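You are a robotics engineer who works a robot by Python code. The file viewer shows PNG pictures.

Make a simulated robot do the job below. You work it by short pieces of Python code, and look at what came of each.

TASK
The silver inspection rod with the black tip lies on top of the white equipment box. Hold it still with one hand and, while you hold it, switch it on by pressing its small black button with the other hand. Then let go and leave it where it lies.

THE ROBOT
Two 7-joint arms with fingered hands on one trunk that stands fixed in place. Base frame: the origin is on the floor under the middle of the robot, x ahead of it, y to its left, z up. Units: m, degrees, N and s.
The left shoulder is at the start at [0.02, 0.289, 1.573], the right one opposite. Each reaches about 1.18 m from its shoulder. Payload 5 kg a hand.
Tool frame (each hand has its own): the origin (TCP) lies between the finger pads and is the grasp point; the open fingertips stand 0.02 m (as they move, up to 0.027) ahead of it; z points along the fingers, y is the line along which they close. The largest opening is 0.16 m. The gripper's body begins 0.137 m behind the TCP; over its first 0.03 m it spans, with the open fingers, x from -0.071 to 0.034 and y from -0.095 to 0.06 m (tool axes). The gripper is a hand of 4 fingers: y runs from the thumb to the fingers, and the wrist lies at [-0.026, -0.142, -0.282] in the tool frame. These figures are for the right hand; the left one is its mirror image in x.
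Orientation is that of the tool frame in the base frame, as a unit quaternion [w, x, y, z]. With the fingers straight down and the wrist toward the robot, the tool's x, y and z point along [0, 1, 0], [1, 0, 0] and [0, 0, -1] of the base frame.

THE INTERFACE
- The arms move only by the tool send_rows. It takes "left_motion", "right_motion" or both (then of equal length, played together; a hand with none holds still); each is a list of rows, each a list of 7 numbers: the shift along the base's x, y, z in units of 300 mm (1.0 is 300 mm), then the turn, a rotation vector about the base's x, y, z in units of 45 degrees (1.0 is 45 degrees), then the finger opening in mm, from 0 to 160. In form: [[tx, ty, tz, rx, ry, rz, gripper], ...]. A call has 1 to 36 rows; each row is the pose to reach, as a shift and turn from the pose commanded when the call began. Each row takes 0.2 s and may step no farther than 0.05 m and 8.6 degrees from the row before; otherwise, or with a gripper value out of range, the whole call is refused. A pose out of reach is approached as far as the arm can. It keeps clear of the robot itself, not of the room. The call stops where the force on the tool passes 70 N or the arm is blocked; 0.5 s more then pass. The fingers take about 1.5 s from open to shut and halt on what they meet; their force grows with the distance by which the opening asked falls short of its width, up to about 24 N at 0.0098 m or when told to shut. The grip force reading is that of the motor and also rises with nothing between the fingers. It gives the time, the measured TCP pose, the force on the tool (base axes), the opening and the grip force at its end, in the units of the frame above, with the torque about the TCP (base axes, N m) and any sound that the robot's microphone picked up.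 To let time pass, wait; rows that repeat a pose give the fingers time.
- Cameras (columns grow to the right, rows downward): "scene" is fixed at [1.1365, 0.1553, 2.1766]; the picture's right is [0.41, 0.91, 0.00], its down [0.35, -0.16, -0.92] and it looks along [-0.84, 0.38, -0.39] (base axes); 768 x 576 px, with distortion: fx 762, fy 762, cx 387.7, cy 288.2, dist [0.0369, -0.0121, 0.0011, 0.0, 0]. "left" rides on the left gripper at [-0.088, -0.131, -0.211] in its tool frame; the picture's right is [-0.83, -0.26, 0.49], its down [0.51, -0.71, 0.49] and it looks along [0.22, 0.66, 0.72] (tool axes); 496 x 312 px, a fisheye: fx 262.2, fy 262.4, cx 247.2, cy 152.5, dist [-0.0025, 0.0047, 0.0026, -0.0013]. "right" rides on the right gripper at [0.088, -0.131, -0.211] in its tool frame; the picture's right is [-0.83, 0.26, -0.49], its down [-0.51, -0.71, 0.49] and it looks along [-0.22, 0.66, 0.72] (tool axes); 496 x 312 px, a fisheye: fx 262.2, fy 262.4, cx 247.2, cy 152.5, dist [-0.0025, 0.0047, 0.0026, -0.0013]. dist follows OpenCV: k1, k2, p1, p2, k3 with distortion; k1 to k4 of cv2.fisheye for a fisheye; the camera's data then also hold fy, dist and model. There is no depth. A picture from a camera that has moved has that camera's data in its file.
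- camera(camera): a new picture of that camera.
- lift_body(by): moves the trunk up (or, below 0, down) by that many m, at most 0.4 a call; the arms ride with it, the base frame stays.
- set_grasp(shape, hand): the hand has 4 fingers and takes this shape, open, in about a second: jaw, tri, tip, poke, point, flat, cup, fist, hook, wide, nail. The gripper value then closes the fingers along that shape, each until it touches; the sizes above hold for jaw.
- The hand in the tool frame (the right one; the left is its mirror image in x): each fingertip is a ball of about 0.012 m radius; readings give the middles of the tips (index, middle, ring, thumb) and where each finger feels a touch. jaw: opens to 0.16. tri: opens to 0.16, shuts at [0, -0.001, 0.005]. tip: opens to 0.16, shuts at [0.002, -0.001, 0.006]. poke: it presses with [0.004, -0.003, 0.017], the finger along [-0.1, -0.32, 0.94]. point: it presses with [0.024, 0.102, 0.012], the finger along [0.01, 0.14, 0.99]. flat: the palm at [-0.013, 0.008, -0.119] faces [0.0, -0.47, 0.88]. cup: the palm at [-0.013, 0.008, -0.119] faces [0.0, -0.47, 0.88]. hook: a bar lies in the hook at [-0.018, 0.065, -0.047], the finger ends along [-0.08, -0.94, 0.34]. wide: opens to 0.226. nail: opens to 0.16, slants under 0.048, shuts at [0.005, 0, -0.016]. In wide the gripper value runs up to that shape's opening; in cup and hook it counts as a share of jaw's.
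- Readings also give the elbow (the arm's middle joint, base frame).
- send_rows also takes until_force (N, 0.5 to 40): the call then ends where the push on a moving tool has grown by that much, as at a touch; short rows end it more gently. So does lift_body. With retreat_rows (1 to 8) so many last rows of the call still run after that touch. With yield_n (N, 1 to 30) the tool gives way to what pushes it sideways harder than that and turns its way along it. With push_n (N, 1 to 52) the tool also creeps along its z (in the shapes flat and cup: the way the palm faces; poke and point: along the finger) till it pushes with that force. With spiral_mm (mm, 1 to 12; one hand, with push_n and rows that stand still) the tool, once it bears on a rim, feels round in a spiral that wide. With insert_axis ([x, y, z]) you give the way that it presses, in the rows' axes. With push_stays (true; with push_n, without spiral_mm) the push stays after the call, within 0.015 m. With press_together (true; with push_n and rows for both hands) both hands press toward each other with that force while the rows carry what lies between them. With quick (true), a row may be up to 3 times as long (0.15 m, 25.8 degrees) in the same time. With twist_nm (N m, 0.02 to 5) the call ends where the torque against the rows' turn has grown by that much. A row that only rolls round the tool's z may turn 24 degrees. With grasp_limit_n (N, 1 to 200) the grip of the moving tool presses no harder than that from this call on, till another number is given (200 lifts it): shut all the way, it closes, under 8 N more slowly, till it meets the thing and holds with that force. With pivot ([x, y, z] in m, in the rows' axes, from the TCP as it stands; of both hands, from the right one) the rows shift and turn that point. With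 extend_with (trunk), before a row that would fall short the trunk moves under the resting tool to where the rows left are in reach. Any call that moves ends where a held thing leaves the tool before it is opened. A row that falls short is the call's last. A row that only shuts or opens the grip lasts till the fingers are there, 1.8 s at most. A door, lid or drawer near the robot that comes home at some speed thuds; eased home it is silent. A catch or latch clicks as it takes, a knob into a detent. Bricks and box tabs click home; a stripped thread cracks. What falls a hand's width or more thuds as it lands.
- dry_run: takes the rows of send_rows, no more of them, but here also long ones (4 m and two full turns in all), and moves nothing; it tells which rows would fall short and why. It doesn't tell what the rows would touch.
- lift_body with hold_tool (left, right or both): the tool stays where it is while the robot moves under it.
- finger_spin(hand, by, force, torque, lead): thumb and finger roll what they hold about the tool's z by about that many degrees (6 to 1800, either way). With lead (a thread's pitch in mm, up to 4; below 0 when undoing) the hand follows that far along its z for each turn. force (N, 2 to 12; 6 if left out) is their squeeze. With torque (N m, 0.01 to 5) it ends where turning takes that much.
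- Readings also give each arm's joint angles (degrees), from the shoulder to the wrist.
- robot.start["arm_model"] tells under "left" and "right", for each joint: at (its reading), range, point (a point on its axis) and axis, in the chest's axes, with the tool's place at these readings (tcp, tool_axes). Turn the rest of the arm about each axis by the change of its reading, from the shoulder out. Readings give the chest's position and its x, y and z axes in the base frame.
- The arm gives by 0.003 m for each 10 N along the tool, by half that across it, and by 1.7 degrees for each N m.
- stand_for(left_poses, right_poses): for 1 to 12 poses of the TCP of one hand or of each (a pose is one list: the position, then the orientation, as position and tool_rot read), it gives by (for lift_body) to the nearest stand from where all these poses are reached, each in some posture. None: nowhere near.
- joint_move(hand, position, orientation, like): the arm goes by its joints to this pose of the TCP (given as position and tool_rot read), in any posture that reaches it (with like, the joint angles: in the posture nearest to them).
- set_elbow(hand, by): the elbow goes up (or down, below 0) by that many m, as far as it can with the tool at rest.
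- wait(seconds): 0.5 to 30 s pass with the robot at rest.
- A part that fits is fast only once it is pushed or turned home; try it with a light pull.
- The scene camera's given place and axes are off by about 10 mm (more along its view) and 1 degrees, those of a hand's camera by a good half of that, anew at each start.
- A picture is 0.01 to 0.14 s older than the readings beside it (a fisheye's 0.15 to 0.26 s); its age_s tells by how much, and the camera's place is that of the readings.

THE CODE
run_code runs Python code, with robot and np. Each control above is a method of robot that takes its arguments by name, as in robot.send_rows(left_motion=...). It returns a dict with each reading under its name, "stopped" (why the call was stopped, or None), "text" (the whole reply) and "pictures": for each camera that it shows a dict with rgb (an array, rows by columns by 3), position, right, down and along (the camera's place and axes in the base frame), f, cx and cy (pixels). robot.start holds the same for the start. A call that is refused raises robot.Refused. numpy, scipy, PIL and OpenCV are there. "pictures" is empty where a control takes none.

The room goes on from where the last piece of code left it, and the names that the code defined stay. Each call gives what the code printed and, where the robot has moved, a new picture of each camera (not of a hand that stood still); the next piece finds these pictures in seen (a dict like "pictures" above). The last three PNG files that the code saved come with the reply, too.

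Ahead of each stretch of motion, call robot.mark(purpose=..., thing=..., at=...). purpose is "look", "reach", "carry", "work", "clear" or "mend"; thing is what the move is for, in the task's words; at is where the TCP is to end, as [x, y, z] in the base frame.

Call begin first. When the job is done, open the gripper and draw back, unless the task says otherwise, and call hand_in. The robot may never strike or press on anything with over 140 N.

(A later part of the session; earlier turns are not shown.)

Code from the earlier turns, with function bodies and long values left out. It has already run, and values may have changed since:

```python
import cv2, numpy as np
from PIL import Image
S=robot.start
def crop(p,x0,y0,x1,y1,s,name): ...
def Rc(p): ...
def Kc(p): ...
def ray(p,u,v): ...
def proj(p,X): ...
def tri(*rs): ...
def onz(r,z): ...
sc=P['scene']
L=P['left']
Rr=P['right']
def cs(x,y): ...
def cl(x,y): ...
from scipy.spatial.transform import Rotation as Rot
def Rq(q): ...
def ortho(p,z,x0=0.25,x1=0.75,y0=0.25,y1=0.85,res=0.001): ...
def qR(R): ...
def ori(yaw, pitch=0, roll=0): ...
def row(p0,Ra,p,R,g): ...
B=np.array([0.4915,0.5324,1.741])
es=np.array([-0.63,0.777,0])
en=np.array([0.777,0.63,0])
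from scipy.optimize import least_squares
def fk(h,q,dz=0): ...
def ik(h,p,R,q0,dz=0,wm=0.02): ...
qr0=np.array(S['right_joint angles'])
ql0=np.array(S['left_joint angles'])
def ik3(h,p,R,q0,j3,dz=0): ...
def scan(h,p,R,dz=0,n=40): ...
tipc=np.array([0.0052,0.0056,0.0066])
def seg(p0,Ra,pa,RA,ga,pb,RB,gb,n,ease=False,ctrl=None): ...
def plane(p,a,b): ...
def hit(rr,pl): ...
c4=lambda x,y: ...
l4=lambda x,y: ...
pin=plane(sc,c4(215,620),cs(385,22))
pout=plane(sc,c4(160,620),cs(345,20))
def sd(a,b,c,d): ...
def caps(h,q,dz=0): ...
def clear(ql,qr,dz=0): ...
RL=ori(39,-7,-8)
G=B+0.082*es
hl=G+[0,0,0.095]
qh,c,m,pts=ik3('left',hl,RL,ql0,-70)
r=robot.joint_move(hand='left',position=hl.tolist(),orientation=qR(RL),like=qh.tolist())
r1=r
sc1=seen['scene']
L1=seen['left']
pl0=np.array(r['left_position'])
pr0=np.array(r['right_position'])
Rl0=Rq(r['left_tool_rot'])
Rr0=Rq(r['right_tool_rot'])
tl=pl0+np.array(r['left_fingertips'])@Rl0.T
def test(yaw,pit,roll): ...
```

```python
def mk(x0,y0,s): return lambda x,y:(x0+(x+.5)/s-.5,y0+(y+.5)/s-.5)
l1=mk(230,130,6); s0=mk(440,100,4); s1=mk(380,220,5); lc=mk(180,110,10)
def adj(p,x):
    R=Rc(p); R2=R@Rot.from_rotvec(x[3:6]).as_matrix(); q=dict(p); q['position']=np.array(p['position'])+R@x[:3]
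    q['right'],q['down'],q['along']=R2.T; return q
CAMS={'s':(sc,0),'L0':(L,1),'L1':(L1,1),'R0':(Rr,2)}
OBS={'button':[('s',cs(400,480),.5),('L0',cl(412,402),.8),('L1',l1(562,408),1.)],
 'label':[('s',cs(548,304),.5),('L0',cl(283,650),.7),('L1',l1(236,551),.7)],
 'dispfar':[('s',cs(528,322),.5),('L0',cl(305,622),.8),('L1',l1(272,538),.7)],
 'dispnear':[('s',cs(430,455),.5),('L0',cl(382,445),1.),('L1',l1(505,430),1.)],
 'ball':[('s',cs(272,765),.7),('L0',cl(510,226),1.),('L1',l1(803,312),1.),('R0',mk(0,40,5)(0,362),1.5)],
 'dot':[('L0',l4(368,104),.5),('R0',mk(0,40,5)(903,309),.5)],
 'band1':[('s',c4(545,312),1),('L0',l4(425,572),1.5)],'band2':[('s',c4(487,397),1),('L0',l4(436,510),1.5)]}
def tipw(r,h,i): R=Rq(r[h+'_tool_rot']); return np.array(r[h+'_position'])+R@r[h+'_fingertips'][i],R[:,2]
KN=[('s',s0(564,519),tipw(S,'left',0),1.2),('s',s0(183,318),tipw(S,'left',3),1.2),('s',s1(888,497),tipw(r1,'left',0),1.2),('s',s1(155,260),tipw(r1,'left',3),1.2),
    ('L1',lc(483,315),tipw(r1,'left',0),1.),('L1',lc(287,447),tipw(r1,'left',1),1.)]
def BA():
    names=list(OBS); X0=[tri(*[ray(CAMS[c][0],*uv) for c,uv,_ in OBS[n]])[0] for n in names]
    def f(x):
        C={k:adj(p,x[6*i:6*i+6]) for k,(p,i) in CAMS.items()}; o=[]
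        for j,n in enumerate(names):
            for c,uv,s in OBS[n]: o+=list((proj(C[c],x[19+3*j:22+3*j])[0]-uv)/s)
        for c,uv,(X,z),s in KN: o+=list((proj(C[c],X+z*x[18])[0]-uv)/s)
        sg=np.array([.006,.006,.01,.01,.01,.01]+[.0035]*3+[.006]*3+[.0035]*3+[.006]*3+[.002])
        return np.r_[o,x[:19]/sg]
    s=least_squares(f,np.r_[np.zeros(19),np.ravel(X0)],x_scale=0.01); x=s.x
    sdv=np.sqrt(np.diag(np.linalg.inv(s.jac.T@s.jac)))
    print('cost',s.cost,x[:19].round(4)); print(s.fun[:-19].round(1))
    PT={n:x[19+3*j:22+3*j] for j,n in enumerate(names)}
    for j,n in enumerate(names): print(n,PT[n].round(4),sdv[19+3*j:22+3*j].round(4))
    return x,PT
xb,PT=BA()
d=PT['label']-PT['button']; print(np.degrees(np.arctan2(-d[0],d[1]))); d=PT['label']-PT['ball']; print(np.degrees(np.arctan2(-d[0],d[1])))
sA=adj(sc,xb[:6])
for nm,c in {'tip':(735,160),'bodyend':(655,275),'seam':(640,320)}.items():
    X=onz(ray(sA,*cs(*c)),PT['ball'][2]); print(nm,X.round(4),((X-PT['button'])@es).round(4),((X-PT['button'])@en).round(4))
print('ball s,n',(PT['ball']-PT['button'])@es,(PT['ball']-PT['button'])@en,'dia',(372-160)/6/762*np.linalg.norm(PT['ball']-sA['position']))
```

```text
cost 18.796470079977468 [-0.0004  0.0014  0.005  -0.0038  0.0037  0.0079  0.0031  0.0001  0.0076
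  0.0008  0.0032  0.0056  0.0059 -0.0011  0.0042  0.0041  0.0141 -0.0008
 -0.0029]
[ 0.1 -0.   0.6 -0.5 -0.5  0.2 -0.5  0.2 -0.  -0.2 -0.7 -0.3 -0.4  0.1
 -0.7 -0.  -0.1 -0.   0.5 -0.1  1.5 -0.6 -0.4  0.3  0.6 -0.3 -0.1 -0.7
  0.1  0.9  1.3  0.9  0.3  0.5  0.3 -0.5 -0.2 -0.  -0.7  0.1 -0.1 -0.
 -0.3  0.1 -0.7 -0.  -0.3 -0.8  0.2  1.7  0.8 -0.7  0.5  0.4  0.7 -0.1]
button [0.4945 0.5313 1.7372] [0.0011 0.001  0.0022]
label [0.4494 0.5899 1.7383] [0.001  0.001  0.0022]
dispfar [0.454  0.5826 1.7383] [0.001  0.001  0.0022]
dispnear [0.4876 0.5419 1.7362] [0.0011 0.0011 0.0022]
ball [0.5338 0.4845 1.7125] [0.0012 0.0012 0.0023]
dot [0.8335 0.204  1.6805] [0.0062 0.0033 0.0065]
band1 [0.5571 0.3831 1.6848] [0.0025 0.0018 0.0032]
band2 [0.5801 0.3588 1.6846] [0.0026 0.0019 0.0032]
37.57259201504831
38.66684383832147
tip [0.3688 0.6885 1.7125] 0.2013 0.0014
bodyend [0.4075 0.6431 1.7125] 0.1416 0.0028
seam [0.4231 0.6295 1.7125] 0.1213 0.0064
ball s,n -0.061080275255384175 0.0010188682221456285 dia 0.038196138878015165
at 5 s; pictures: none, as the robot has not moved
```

```python
B=PT['button'].copy(); a=np.radians(38.4); es=np.array([-np.sin(a),np.cos(a),0]); en=np.array([np.cos(a),np.sin(a),0])
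RL=ori(38.4,-7,-7); G=B+0.082*es+0.001*en; G[2]=1.723
tipc=np.array([0.0046,0.0008,0.0049]); RR=ori(67,36,7); pr=B+[0,0,0.012]-RR@tipc; w=pr+[0.005,-0.05,0.06]
pl0=hl.copy(); Rl0=ori(39,-7,-8); pr0=np.array(S['right_position']); Rr0=Rq(S['right_tool_rot'])
n=16; g1=G+[0,0,0.018]
Lm=seg(pl0,Rl0,pl0,Rl0,0,g1,RL,0,n,True)
for i,x in enumerate(Lm): x[6]=max(68,160-(i+1)*12)
Rm=seg(pr0,Rr0,pr0,Rr0,0,w,RR,0,n,True,ctrl=(pr0+w)/2+[0.04,0,0.02])
d=robot.dry_run(left_motion=Lm+seg(pl0,Rl0,g1,RL,68,G,RL,68,2)+seg(pl0,Rl0,G,RL,30,G,RL,30,8),right_motion=Rm+seg(pr0,Rr0,w,RR,0,w,RR,0,2)+seg(pr0,Rr0,w,RR,0,pr+[0,0,0.02],RR,0,5)+seg(pr0,Rr0,pr+[0,0,0.02],RR,0,pr-[0,0,0.01],RR,0,3))
print(d['text'])
if 'every row is in reach' in d['text']:
    robot.mark(purpose='reach',thing='silver inspection rod',at=G.round(3).tolist())
    r=robot.send_rows(left_motion=Lm,right_motion=Rm); print(r['text'])
```

```text
every row is in reach
left fingertips at the last pose, as now bent (base frame): [[0.522, 0.643, 1.708], [0.504, 0.667, 1.704], [0.487, 0.69, 1.706], [0.372, 0.538, 1.731]]
right fingertips at the last pose, as now bent (base frame): [[0.491, 0.531, 1.74], [0.5, 0.473, 1.797], [0.524, 0.452, 1.802], [0.476, 0.488, 1.793]]
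time: 9.4
left_position: [0.444, 0.5973, 1.7409]
left_tool_rot: [0.029, 0.429, 0.899, -0.085]
left_force: [0.7, 0.4, 0.2]
left_wrist_torque: [0.04, -0.02, 0.04]
left_finger_gap: 0.0673
left_grip_force: 0.1
left_shape: jaw
left_fingertips: [[-0.0104, 0.046, 0.0074], [0.019, 0.0455, 0.0058], [0.048, 0.047, 0.0001], [0.001, -0.0477, 0.0049]]
left_joint angles: [151.5, -19.2, -85.7, 98.1, -125.0, 79.2, 139.7]
left_elbow: [0.2281, 0.1734, 1.9506]
right_position: [0.5009, 0.4765, 1.8123]
right_tool_rot: [0.005, 0.174, 0.933, 0.315]
right_force: [-0.2, -0.1, -0.1]
right_wrist_torque: [0.02, -0.02, 0.03]
right_finger_gap: 0.0002
right_grip_force: 0.1
right_shape: poke
right_fingertips: [[0.0046, 0.0008, 0.0049], [-0.0166, -0.0055, -0.0734], [-0.0447, -0.0117, -0.0866], [0.011, -0.0063, -0.0651]]
right_joint angles: [122.6, -7.4, 103.6, 71.2, 95.1, 36.3, -150.4]
right_elbow: [0.3861, -0.1977, 1.817]
left joints allow a turn about the tool's z of: [120.0, -10.0]
right joints allow a turn about the tool's z of: [10.0, -10.0]
trunk travel left (down, up): [-0.575, 0.115]
chest position: [0.008, 0.006, 1.5723]
chest axes: [[1.0, 0.0, -0.0059], [0.0, 1.0, -0.0036], [0.0059, 0.0036, 1.0]]
at 9 s; pictures: scene, right, left
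```

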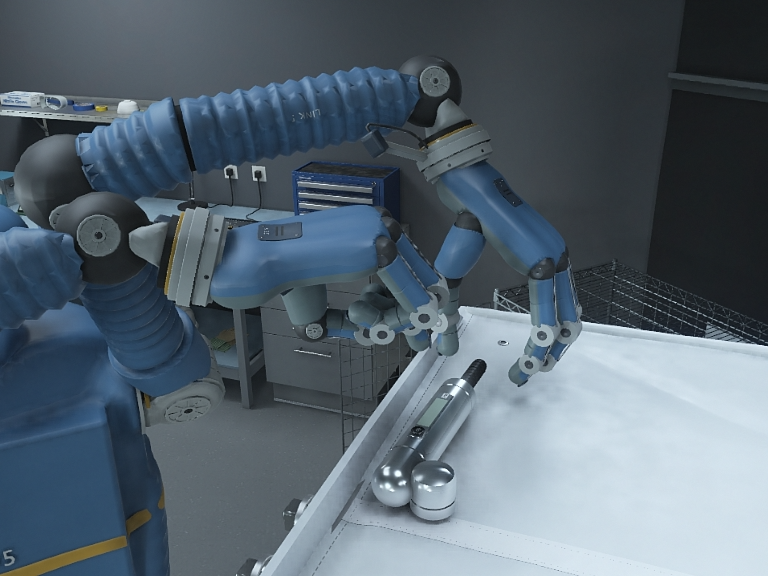

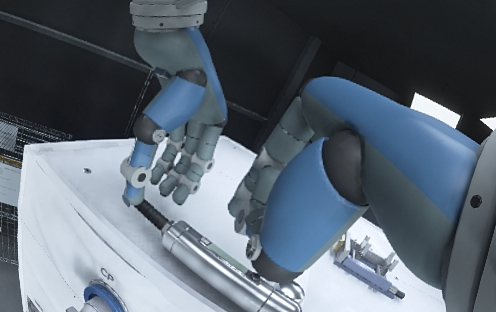

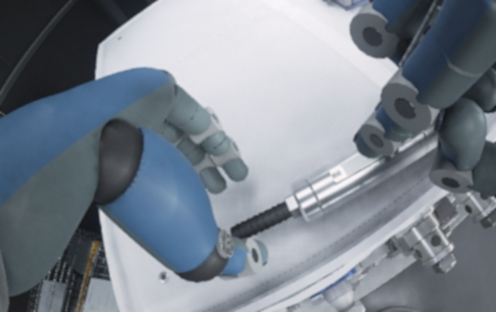

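```python
r2=r; sc2=seen['scene']; L2=seen['left']; R2=seen['right']
import time; time.sleep(1.0)
c=robot.camera(camera='scene'); sc2b=c['pictures']['scene']; print(c['text'])
print(np.abs(sc2b['rgb'][350:530,360:500].astype(int)-sc2['rgb'][350:530,360:500]).mean())
crop(sc2b,350,310,550,530,5,'a.png'); crop(L2,200,110,460,300,4,'b.png'); crop(R2,110,170,320,312,5,'c.png')
```

```text
taken
0.7965476190476191
at 9 s; pictures: a.png, b.png, c.png
```

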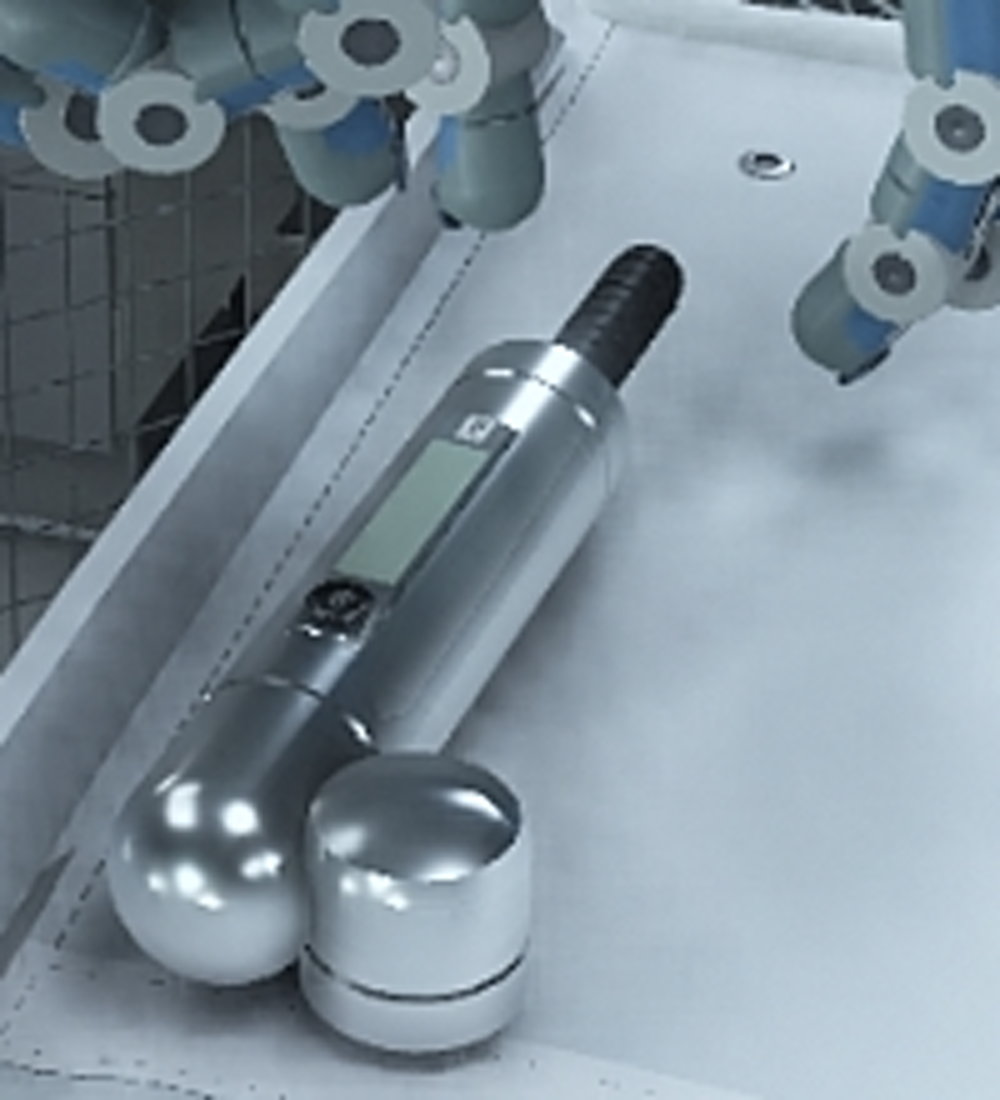

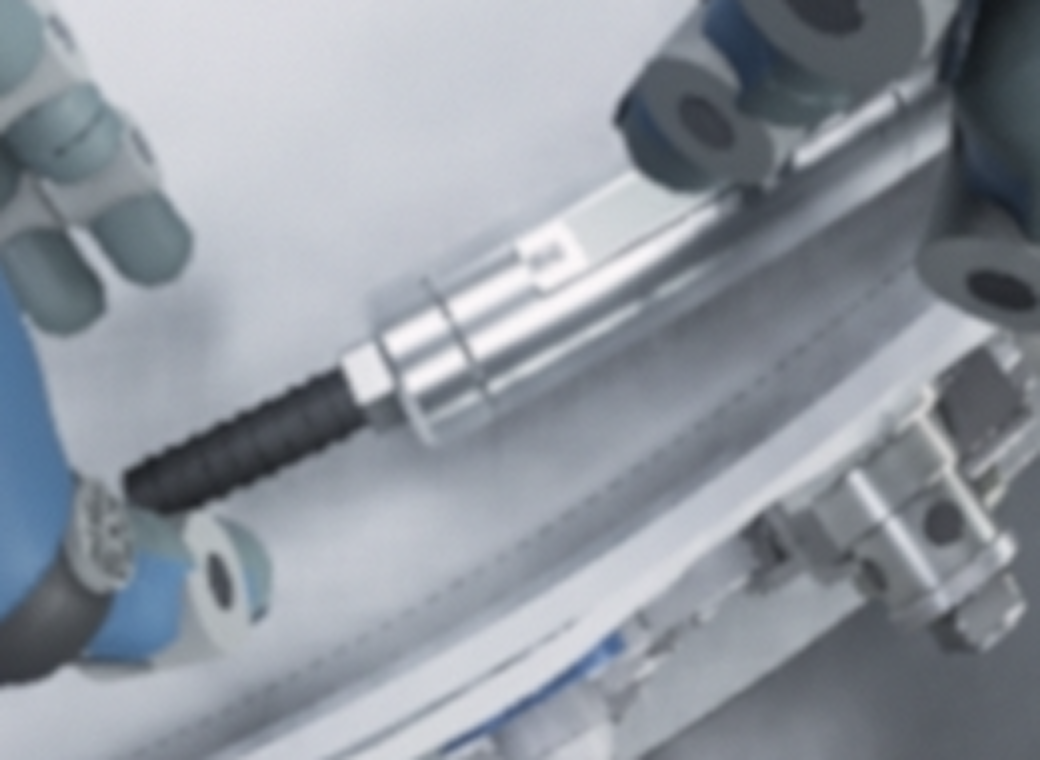

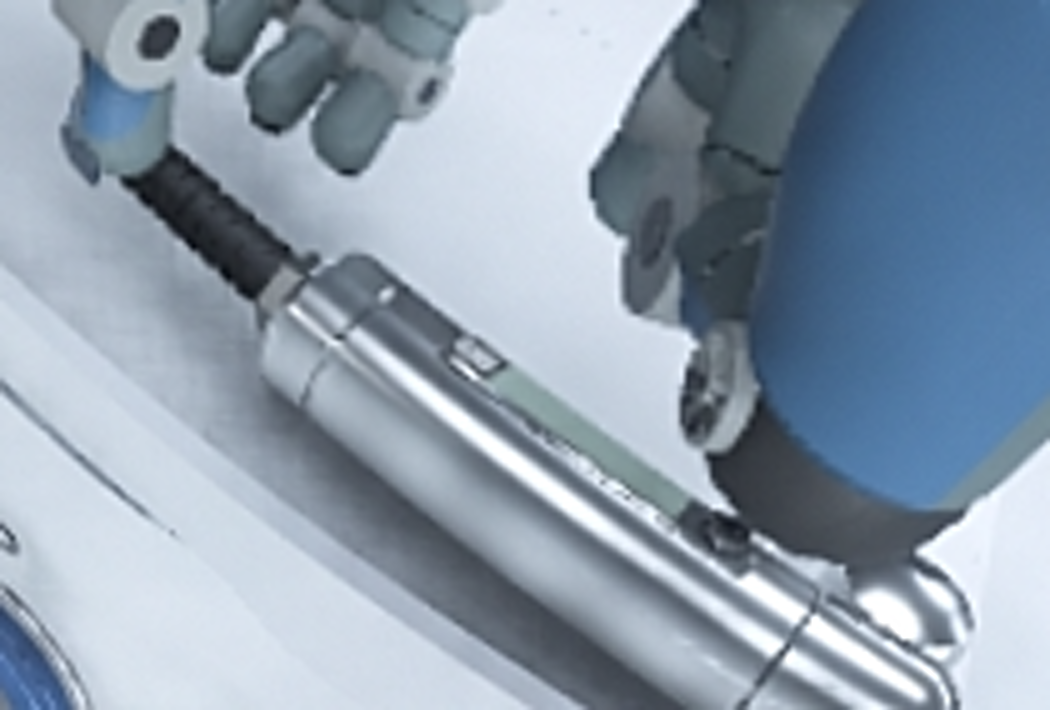

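```python
s2=mk(350,310,5); l2=mk(200,110,4); r2c=mk(110,170,5)
CAMS.update({'L2':(L2,1),'R2':(R2,2)})
OBS.update({'button2':[('s',s2(339,601),.5),('R2',r2c(727,531),.7)],
 'label2':[('s',s2(477,428),.5),('L2',l2(546,259),.7),('R2',r2c(476,354),.7)],
 'dispfar2':[('s',s2(459,444),.5),('L2',l2(577,236),.8),('R2',r2c(500,378),.8)],
 'dispnear2':[('s',s2(365,577),.5),('R2',r2c(688,508),.8)],
 'tip2':[('s',s2(648,277),1.),('L2',l2(138,495),2.)],
 'rivet':[('s',s2(766,164),.5),('L2',(163,276),1.),('R2',(86.5,171),1.)]})
KN+=[('s',s2(490,178),tipw(r2,'left',3),1.2),('s',s2(845,322),tipw(r2,'left',0),1.2),('s',s2(345,148),tipw(r2,'right',0),1.2),
     ('L2',l2(149,243),tipw(r2,'left',0),1.),('L2',l2(62,290),tipw(r2,'left',1),1.),('R2',r2c(120,128),tipw(r2,'left',3),1.2),('R2',r2c(348,136),tipw(r2,'left',0),1.2),('L2',l2(685,130),tipw(r2,'right',0),2.5)]
xb,PT=BA()
sA=adj(sc,xb[:6])
bl=onz(ray(sA,*s2(222,873)),PT['ball'][2]); print('ball2',bl)
for d in (PT['label2']-PT['button2'],PT['label2']-bl,PT['tip2']-bl): print(np.degrees(np.arctan2(-d[0],d[1])))
print('shift',PT['button2']-PT['button'],PT['label2']-PT['label'],bl-PT['ball'])
B2=PT['button2']
for uv in (s2(0,870),s2(250,515),s2(440,230)):
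    X=onz(ray(sA,*uv),1.69); print('foot',X.round(3),((X-B2)@es).round(3),((X-B2)@en).round(3))
pin=plane(sA,c4(215,620),cs(385,22))
for uv in ((500,650),(800,470),(930,350)):
    X=hit(ray(adj(L2,xb[6:12]),*l2(*uv)),pin); print('rim in',X.round(3),((X-B2)@es).round(3),((X-B2)@en).round(3))
```

```text
cost 36.27670140983397 [ 0.0017  0.0004  0.0085 -0.0061  0.0012  0.0135  0.0025 -0.0004  0.0087
 -0.0036  0.0066  0.0028  0.0017 -0.0013 -0.0009  0.0024  0.0159  0.0034
 -0.0009]
[ 0.4 -0.1  0.7 -0.7 -0.3  0.6 -0.   0.   0.1 -0.5 -0.4  0.2  0.  -0.
 -0.6 -0.3  0.3  0.4  0.7 -0.1  1.6 -0.8 -0.1  0.7  1.  -0.7 -0.1 -0.9
  0.2  1.2  2.9  1.9  0.4  0.7  0.4 -0.6 -0.2 -0.  -0.6  0.1 -0.1 -0.
 -0.2  0.   0.4 -0.4  0.1  0.9 -1.2  0.2 -1.3 -1.2 -0.4  0.4 -0.4  0.4
 -0.6  0.5  0.9 -0.7  0.  -0.1  0.   0.1 -0.1  0.  -0.1 -0.1 -0.3  0.3
 -0.3 -0.5 -0.2 -0.4 -0.4 -0.  -0.3 -0.9  0.7  1.7  0.8 -0.3  1.   0.4
  1.2 -0.1  0.2 -0.7 -0.7  0.3 -0.5  0.8  0.1 -0.1 -0.6  0.9 -1.7 -1.2
 -0.2 -0.   1.8 -0.9]
button [0.494  0.5306 1.7361] [0.0009 0.0008 0.0014]
label [0.4489 0.5892 1.7368] [0.0008 0.0008 0.0014]
dispfar [0.4534 0.5819 1.7368] [0.0008 0.0008 0.0014]
dispnear [0.4871 0.5411 1.7351] [0.001  0.0008 0.0014]
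ball [0.5331 0.4839 1.712 ] [0.001  0.0009 0.0016]
dot [0.8292 0.2069 1.6832] [0.0045 0.0019 0.0049]
band1 [0.5562 0.3825 1.6846] [0.0024 0.0015 0.0026]
band2 [0.5791 0.3582 1.6846] [0.0024 0.0015 0.0026]
button2 [0.5466 0.4558 1.7369] [0.0012 0.0009 0.0014]
label2 [0.4983 0.513  1.7357] [0.0007 0.0007 0.0013]
dispfar2 [0.5039 0.506  1.7364] [0.0007 0.0007 0.0013]
dispnear2 [0.5401 0.4649 1.736 ] [0.0012 0.0009 0.0014]
tip2 [0.4218 0.604  1.7133] [0.0021 0.0018 0.0023]
rivet [0.3396 0.6921 1.6865] [0.0015 0.0017 0.002 ]
ball2 [0.58597801 0.41068509 1.71201562]
40.1479987748483
40.58254781114697
40.35461170207864
shift [ 0.05258269 -0.07471172  0.00086136] [ 0.04947596 -0.07617675 -0.00103223] [ 0.05288211 -0.07326278  0.        ]
foot [0.54  0.383 1.69 ] -0.053 -0.051
foot [0.443 0.484 1.69 ] 0.086 -0.063
foot [0.34 0.59 1.69] 0.234 -0.079
rim in [0.408 0.504 1.698] 0.123 -0.079
rim in [0.469 0.437 1.691] 0.034 -0.073
rim in [0.504 0.406 1.697] -0.013 -0.064
at 9 s; pictures: none, as the robot has not moved
```

```python
pl0=g1.copy(); Rl0=RL.copy(); pr0=w.copy(); Rr0=RR.copy()
B=PT['button2'].copy(); B[2]=1.7365; a=np.radians(40.4); es=np.array([-np.sin(a),np.cos(a),0]); en=np.array([np.cos(a),np.sin(a),0])
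RL=ori(40.4,-6,-7); G=B+0.083*es+0.001*en; G[2]=1.7215
RR=ori(67,36,7); pr=B+[0,0,0.012]-RR@tipc; w=pr+[0.003,-0.018,0.04]
n=8
Lm=seg(pl0,Rl0,pl0,Rl0,68,G,RL,63,n,True,ctrl=0.25*pl0+0.75*G+[0,0,0.018])
Rm=seg(pr0,Rr0,pr0,Rr0,0,w,RR,0,n,True,ctrl=0.25*pr0+0.75*w+[0,0,0.015])
d=robot.dry_run(left_motion=Lm+seg(pl0,Rl0,G,RL,30,G,RL,30,8),right_motion=Rm+seg(pr0,Rr0,w,RR,0,pr+[0,0,0.02],RR,0,4)+seg(pr0,Rr0,pr+[0,0,0.02],RR,0,pr-[0,0,0.01],RR,0,4))
print(d['text'])
if 'every row is in reach' in d['text']:
    robot.mark(purpose='reach',thing='silver inspection rod',at=G.round(3).tolist())
    r=robot.send_rows(left_motion=Lm,right_motion=Rm); print(r['text'])
```

```text
every row is in reach
left fingertips at the last pose, as now bent (base frame): [[0.535, 0.541, 1.711], [0.516, 0.563, 1.708], [0.498, 0.586, 1.711], [0.457, 0.488, 1.722]]
right fingertips at the last pose, as now bent (base frame): [[0.543, 0.455, 1.74], [0.552, 0.397, 1.796], [0.576, 0.376, 1.801], [0.528, 0.411, 1.791]]
time: 12.5
left_position: [0.4933, 0.5189, 1.7208]
left_tool_rot: [0.034, 0.413, 0.907, -0.074]
left_force: [-0.4, 0.0, 0.5]
left_wrist_torque: [0.0, -0.01, -0.02]
left_finger_gap: 0.0637
left_grip_force: 0.0
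left_shape: jaw
left_fingertips: [[-0.0104, 0.0434, 0.0074], [0.0198, 0.0442, 0.0057], [0.048, 0.0453, 0.0003], [-0.0004, -0.046, 0.0052]]
left_joint angles: [164.4, -24.5, -62.5, 103.0, -137.1, 64.9, 157.9]
left_elbow: [0.1467, 0.133, 1.9704]
right_position: [0.5502, 0.4318, 1.7916]
right_tool_rot: [0.004, 0.173, 0.933, 0.315]
right_force: [0.7, 0.9, 0.1]
right_wrist_torque: [0.0, -0.01, 0.0]
right_finger_gap: 0.0002
right_grip_force: 0.1
right_shape: poke
right_fingertips: [[0.0046, 0.0008, 0.0049], [-0.0166, -0.0055, -0.0734], [-0.0447, -0.0117, -0.0866], [0.011, -0.0063, -0.0651]]
right_joint angles: [117.9, -2.8, 104.1, 73.0, 96.9, 36.6, -156.9]
right_elbow: [0.4095, -0.2317, 1.7873]
left joints allow a turn about the tool's z of: [140.0, 0.0]
right joints allow a turn about the tool's z of: [90.0, 0.0]
trunk travel left (down, up): [-0.575, 0.115]
chest position: [0.009, 0.004, 1.5719]
chest axes: [[1.0, 0.0, -0.006], [0.0, 1.0, -0.0028], [0.006, 0.0028, 1.0]]
at 13 s; pictures: scene, right, left
```

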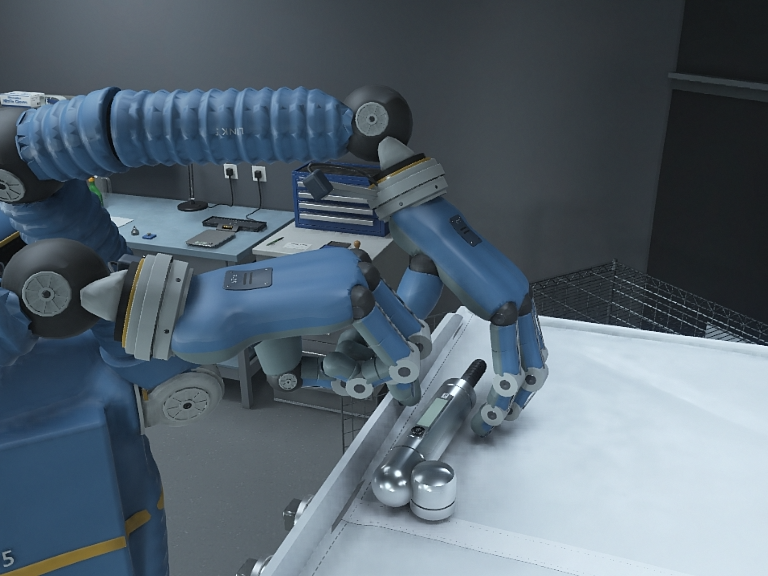

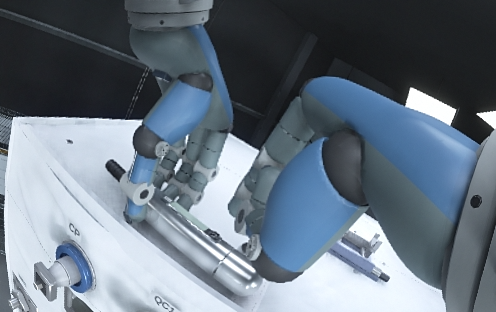

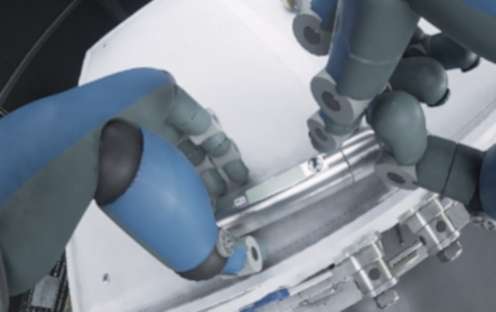

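```python
r3=r; sc3=seen['scene']; L3=seen['left']; R3=seen['right']
robot.mark(purpose='work',thing='hold the silver inspection rod still',at=G.round(3).tolist())
r=robot.send_rows(left_motion=[[0,0,0,0,0,0,0]],grasp_limit_n=12); print(r['text'])
r4=r; sc4=robot.camera(camera='scene')['pictures']['scene']; L4=robot.camera(camera='left')['pictures']['left']; R4=robot.camera(camera='right')['pictures']['right']
crop(sc4,350,330,550,530,5,'a.png'); crop(L4,190,90,410,290,5,'b.png'); crop(R4,100,150,300,312,5,'c.png')
```

```text
time: 14.1
left_position: [0.4952, 0.5195, 1.7214]
left_tool_rot: [0.034, 0.413, 0.907, -0.074]
left_force: [-0.9, -0.2, 1.1]
left_mean force: [-0.17, 0.09, 0.36]
left_wrist_torque: [-0.01, -0.03, -0.01]
left_finger_gap: 0.0362
left_grip_force: 12.1
left_shape: jaw
left_fingertips: [[-0.0096, 0.0297, 0.0072], [0.0191, 0.0309, 0.0073], [0.0483, 0.0256, 0.0018], [-0.0002, -0.0343, 0.005]]
left_touch: [[-0.0104, 0.0215, 0.0078], [0.0199, 0.0199, 0.0055], [0.0368, 0.0201, 0.0017], [0.0003, -0.0233, 0.0066]]
left_joint angles: [164.3, -24.4, -62.5, 102.8, -137.1, 65.0, 157.9]
left_elbow: [0.148, 0.1323, 1.9695]
right_position: [0.5519, 0.4311, 1.7925]
right_tool_rot: [0.004, 0.173, 0.933, 0.315]
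right_force: [0.5, 0.8, 0.0]
right_mean force: [-0.04, 0.15, 0.04]
right_wrist_torque: [0.04, 0.01, -0.03]
right_finger_gap: 0.0002
right_grip_force: 0.0
right_shape: poke
right_fingertips: [[0.0046, 0.0008, 0.0049], [-0.0166, -0.0055, -0.0734], [-0.0447, -0.0117, -0.0866], [0.011, -0.0063, -0.0651]]
right_joint angles: [117.9, -2.9, 104.2, 72.7, 97.0, 36.8, -157.2]
right_elbow: [0.4091, -0.232, 1.79]
left joints allow a turn about the tool's z of: [140.0, 0.0]
trunk travel left (down, up): [-0.575, 0.115]
chest position: [0.0091, 0.0041, 1.5719]
chest axes: [[1.0, 0.0, -0.0061], [0.0, 1.0, -0.0028], [0.0061, 0.0028, 1.0]]
at 14 s; pictures: scene, left, a.png, b.png, c.png
```

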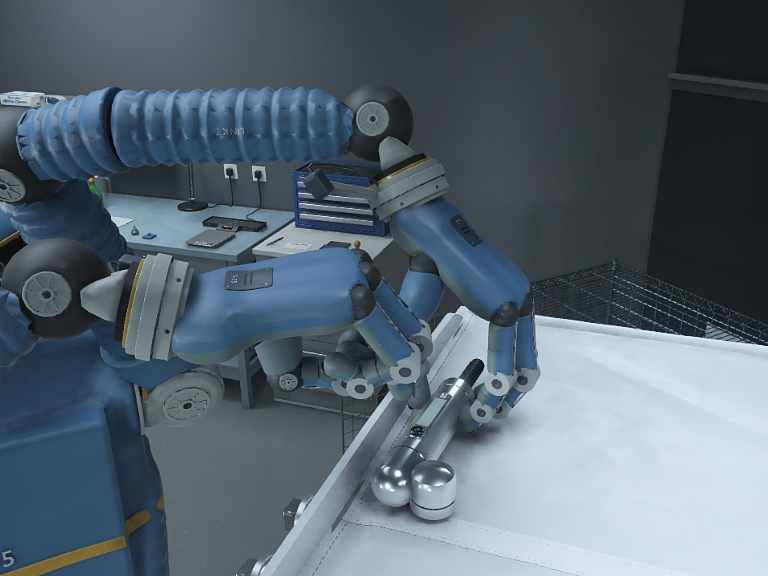

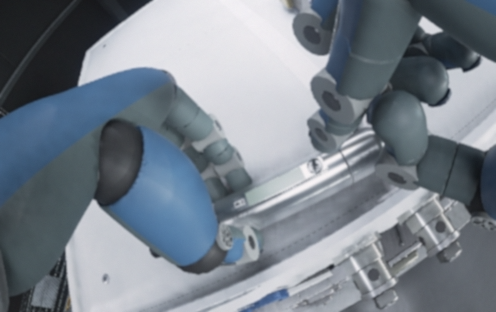

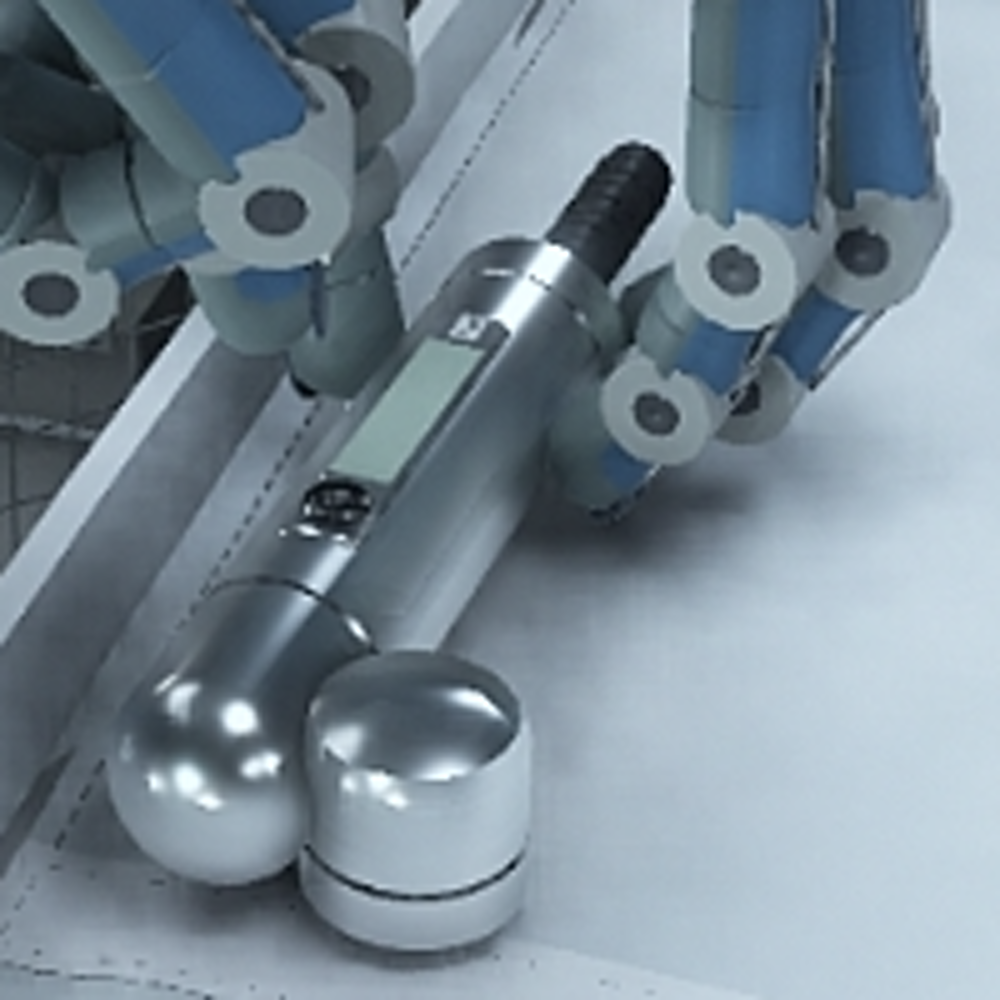

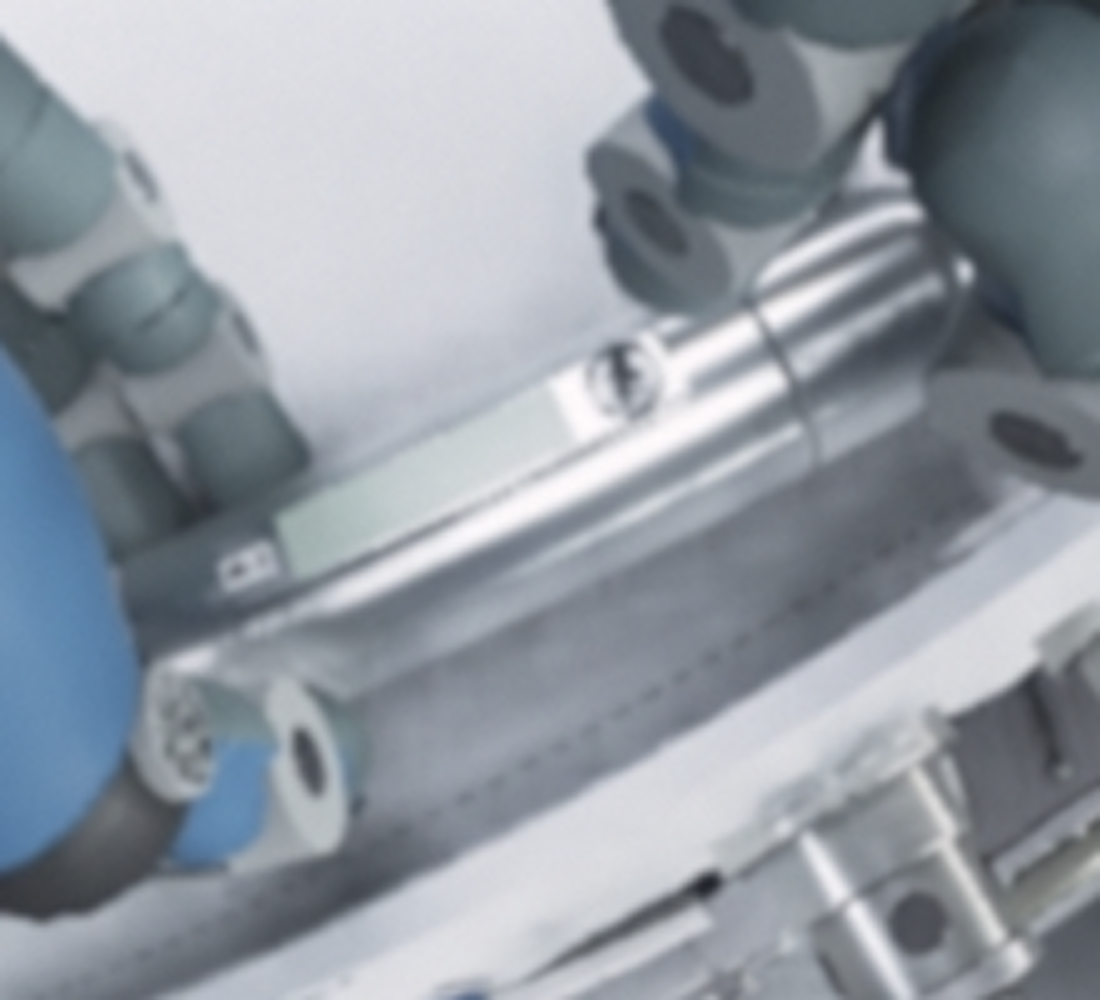

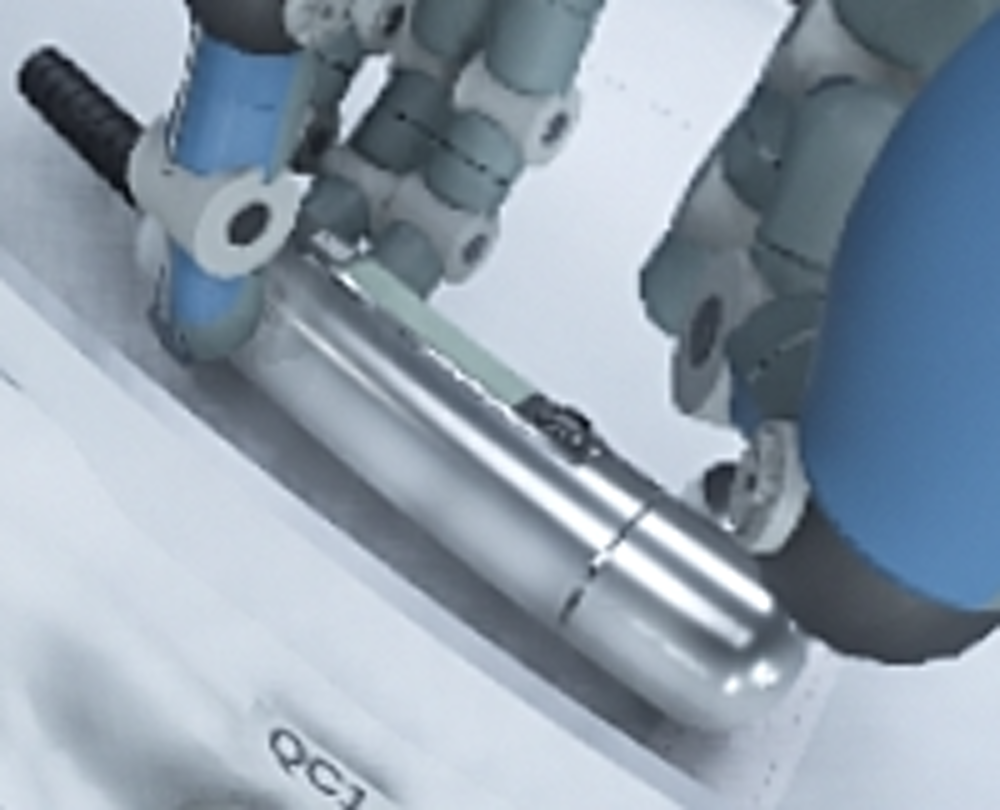

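```python
s4=mk(350,330,5); l4b=mk(190,90,5); r4c=mk(100,150,5)
CAMS.update({'L4':(L4,1),'R4':(R4,2)})
OBS.update({'button4':[('s',s4(336,502),.5),('L4',l4b(624,380),.5),('R4',r4c(566,427),.6)],
 'label4':[('s',s4(470,327),.5),('L4',l4b(248,568),.7),('R4',r4c(335,245),.8)],
 'dispnear4':[('s',s4(362,476),.5),('L4',l4b(562,412),.7),('R4',r4c(524,398),.8)],
 'rtip':[('s',s4(253,293),.8),('L4',l4b(683,235),1.5)]})
KN+=[('s',s4(253,293),tipw(r4,'right',0),1.2),('R4',r4c(208,310),tipw(r4,'left',3),1.2)]
xb,PT=BA()
print('tip by readings',tipw(r4,'right',0)[0],'commanded',w+RR@tipc)
for k in ('s','L4','R4'):
    p,i=CAMS[k]; print(k,proj(adj(p,xb[6*i:6*i+6]),tipw(r4,'right',0)[0]))
print(s4(253,293),l4b(683,235))
print('left touch',np.array(r4['left_position'])+np.array(r4['left_touch'])@Rq(r4['left_tool_rot']).T)
```

```text
cost 41.767527024698104 [ 0.0036  0.0011  0.0097 -0.006  -0.0009  0.0132  0.0031  0.0001  0.0091
 -0.0026  0.0054  0.0027  0.0029 -0.0011 -0.0009  0.0023  0.0144  0.0032
 -0.0004]
[ 0.4 -0.   0.8 -0.6 -0.3  0.5 -0.   0.   0.2 -0.4 -0.4  0.2  0.  -0.
 -0.5 -0.2  0.2  0.4  0.7 -0.1  1.7 -0.7 -0.2  0.6  0.9 -0.6 -0.1 -0.8
  0.1  1.1  2.9  1.8  0.4  0.7  0.4 -0.6 -0.2 -0.  -0.7  0.1 -0.1 -0.
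 -0.3  0.1  0.3 -0.3  0.1  0.7 -1.4  0.2 -1.3 -1.8 -1.   0.4 -0.6  0.4
 -0.6 -0.1  0.3 -0.7 -0.   0.  -0.  -0.  -0.1  0.  -0.1 -0.1 -0.2  0.2
 -0.3 -0.5 -0.3 -0.3  0.2 -0.1 -0.2  0.6  0.9  0.1 -0.1 -0.1 -0.1 -0.4
 -0.5  0.3  0.  -0.1 -0.2  0.3  0.6  0.3  1.  -0.4  1.3  0.7 -0.5 -0.1
 -0.3 -1.   0.8  1.8  0.7 -0.3  1.   0.5  1.1 -0.1  0.2 -0.6 -0.7  0.5
 -0.5  0.7 -0.  -0.1 -0.7  0.9 -2.2 -1.1 -0.7  0.1  1.5 -1.1 -0.4  0.8
  0.9 -0.8]
button [0.4941 0.5306 1.7358] [0.0009 0.0008 0.0013]
label [0.449  0.589  1.7366] [0.0008 0.0008 0.0013]
dispfar [0.4536 0.5818 1.7366] [0.0008 0.0008 0.0013]
dispnear [0.4872 0.5411 1.7349] [0.001  0.0008 0.0013]
ball [0.5332 0.4841 1.7118] [0.001  0.0009 0.0015]
dot [0.8301 0.2068 1.6823] [0.0043 0.0018 0.0048]
band1 [0.5565 0.3829 1.6845] [0.0024 0.0014 0.0024]
band2 [0.5794 0.3587 1.6845] [0.0024 0.0014 0.0025]
button2 [0.5474 0.4557 1.7372] [0.001  0.0008 0.0013]
label2 [0.4986 0.5129 1.7356] [0.0007 0.0007 0.0012]
dispfar2 [0.5042 0.5059 1.7363] [0.0007 0.0007 0.0012]
dispnear2 [0.5409 0.4648 1.7362] [0.0011 0.0008 0.0013]
tip2 [0.4218 0.6037 1.7131] [0.0021 0.0018 0.0023]
rivet [0.3399 0.6914 1.6866] [0.0015 0.0017 0.0019]
button4 [0.5465 0.4554 1.7363] [0.0006 0.0006 0.0012]
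label4 [0.4973 0.5127 1.7354] [0.0007 0.0007 0.0012]
dispnear4 [0.5388 0.4652 1.7352] [0.0007 0.0007 0.0012]
rtip [0.5465 0.4381 1.7897] [0.0011 0.0009 0.0014]
tip by readings [0.54840273 0.43606472 1.78951157] commanded [0.54955189 0.43784101 1.7885    ]
s [[400.03416613 389.39984399]]
L4 [[331.54845424 135.81996469]]
R4 [[241.63406927 208.4002036 ]]
(400.2, 388.2) (326.2, 136.6)
left touch [[0.51824992 0.52442232 1.71269818]
 [0.49714983 0.54631027 1.71141613]
 [0.48620377 0.55963477 1.71306886]
 [0.47743087 0.50355673 1.71732442]]
at 14 s; pictures: none, as the robot has not moved
```

```python
pr0=w.copy(); w2=w+[-0.0015,0.018,-0.033]
robot.mark(purpose='reach',thing='small black button of the inspection rod',at=w2.round(3).tolist())
r=robot.send_rows(right_motion=seg(pr0,RR,pr0,RR,0,w2,RR,0,4,True,ctrl=w2+[0,0,0.02])); print(r['text'])
r5=r; sc5=robot.camera(camera='scene')['pictures']['scene']; L5=robot.camera(camera='left')['pictures']['left']; R5=robot.camera(camera='right')['pictures']['right']
print(tipw(r5,'right',0)[0],PT['button4'])
def show(p,i,box,s,name,pts):
    im=cv2.resize(p['rgb'][box[1]:box[3],box[0]:box[2]],None,fx=s,fy=s,interpolation=cv2.INTER_CUBIC)
    for X,col in pts:
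        u,v=proj(adj(p,xb[6*i:6*i+6]),X)[0]; cv2.circle(im,(int((u-box[0]+.5)*s),int((v-box[1]+.5)*s)),3,col,-1)
    Image.fromarray(im).save(name)
pp=[(PT['button4'],(255,0,0)),(PT['button4']+[0,0,0.02],(255,255,0)),(tipw(r5,'right',0)[0],(0,255,0))]
show(sc5,0,(380,370,470,460),9,'a.png',pp); show(L5,1,(260,100,360,200),8,'b.png',pp); show(R5,2,(190,170,290,270),8,'c.png',pp)
```

```text
time: 16.0
left_position: [0.4954, 0.5197, 1.7213]
left_tool_rot: [0.034, 0.413, 0.907, -0.075]
left_force: [-0.4, 0.6, 0.0]
left_wrist_torque: [-0.06, -0.03, -0.02]
left_finger_gap: 0.0352
left_grip_force: 12.1
left_shape: jaw
left_fingertips: [[-0.0096, 0.0297, 0.0072], [0.0191, 0.0312, 0.0065], [0.0473, 0.0243, 0.0002], [-0.0002, -0.0343, 0.005]]
left_touch: [[-0.0092, 0.0193, 0.0078], [0.0192, 0.0199, 0.0047], [0.0383, 0.0203, 0.0023], [-0.0007, -0.0226, 0.0059]]
left_joint angles: [164.3, -24.4, -62.5, 102.9, -137.0, 64.9, 157.9]
left_elbow: [0.148, 0.1323, 1.9695]
right_position: [0.5503, 0.449, 1.759]
right_tool_rot: [0.004, 0.173, 0.933, 0.315]
right_force: [1.0, 0.8, 0.2]
right_wrist_torque: [0.0, 0.0, 0.03]
right_finger_gap: 0.0002
right_grip_force: 0.1
right_shape: poke
right_fingertips: [[0.0046, 0.0008, 0.0049], [-0.0166, -0.0055, -0.0734], [-0.0447, -0.0117, -0.0866], [0.011, -0.0063, -0.0651]]
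right_joint angles: [117.1, -3.9, 101.1, 74.2, 94.1, 33.3, -153.8]
right_elbow: [0.4151, -0.2262, 1.7818]
right joints allow a turn about the tool's z of: [90.0, 0.0]
trunk travel left (down, up): [-0.575, 0.115]
chest position: [0.0102, 0.0052, 1.5715]
chest axes: [[1.0, 0.0, -0.0061], [0.0, 1.0, -0.003], [0.0061, 0.003, 1.0]]
[0.54680273 0.45396472 1.75601157] [0.54654408 0.45543503 1.73633659]
at 16 s; pictures: scene, right, a.png, b.png, c.png
```

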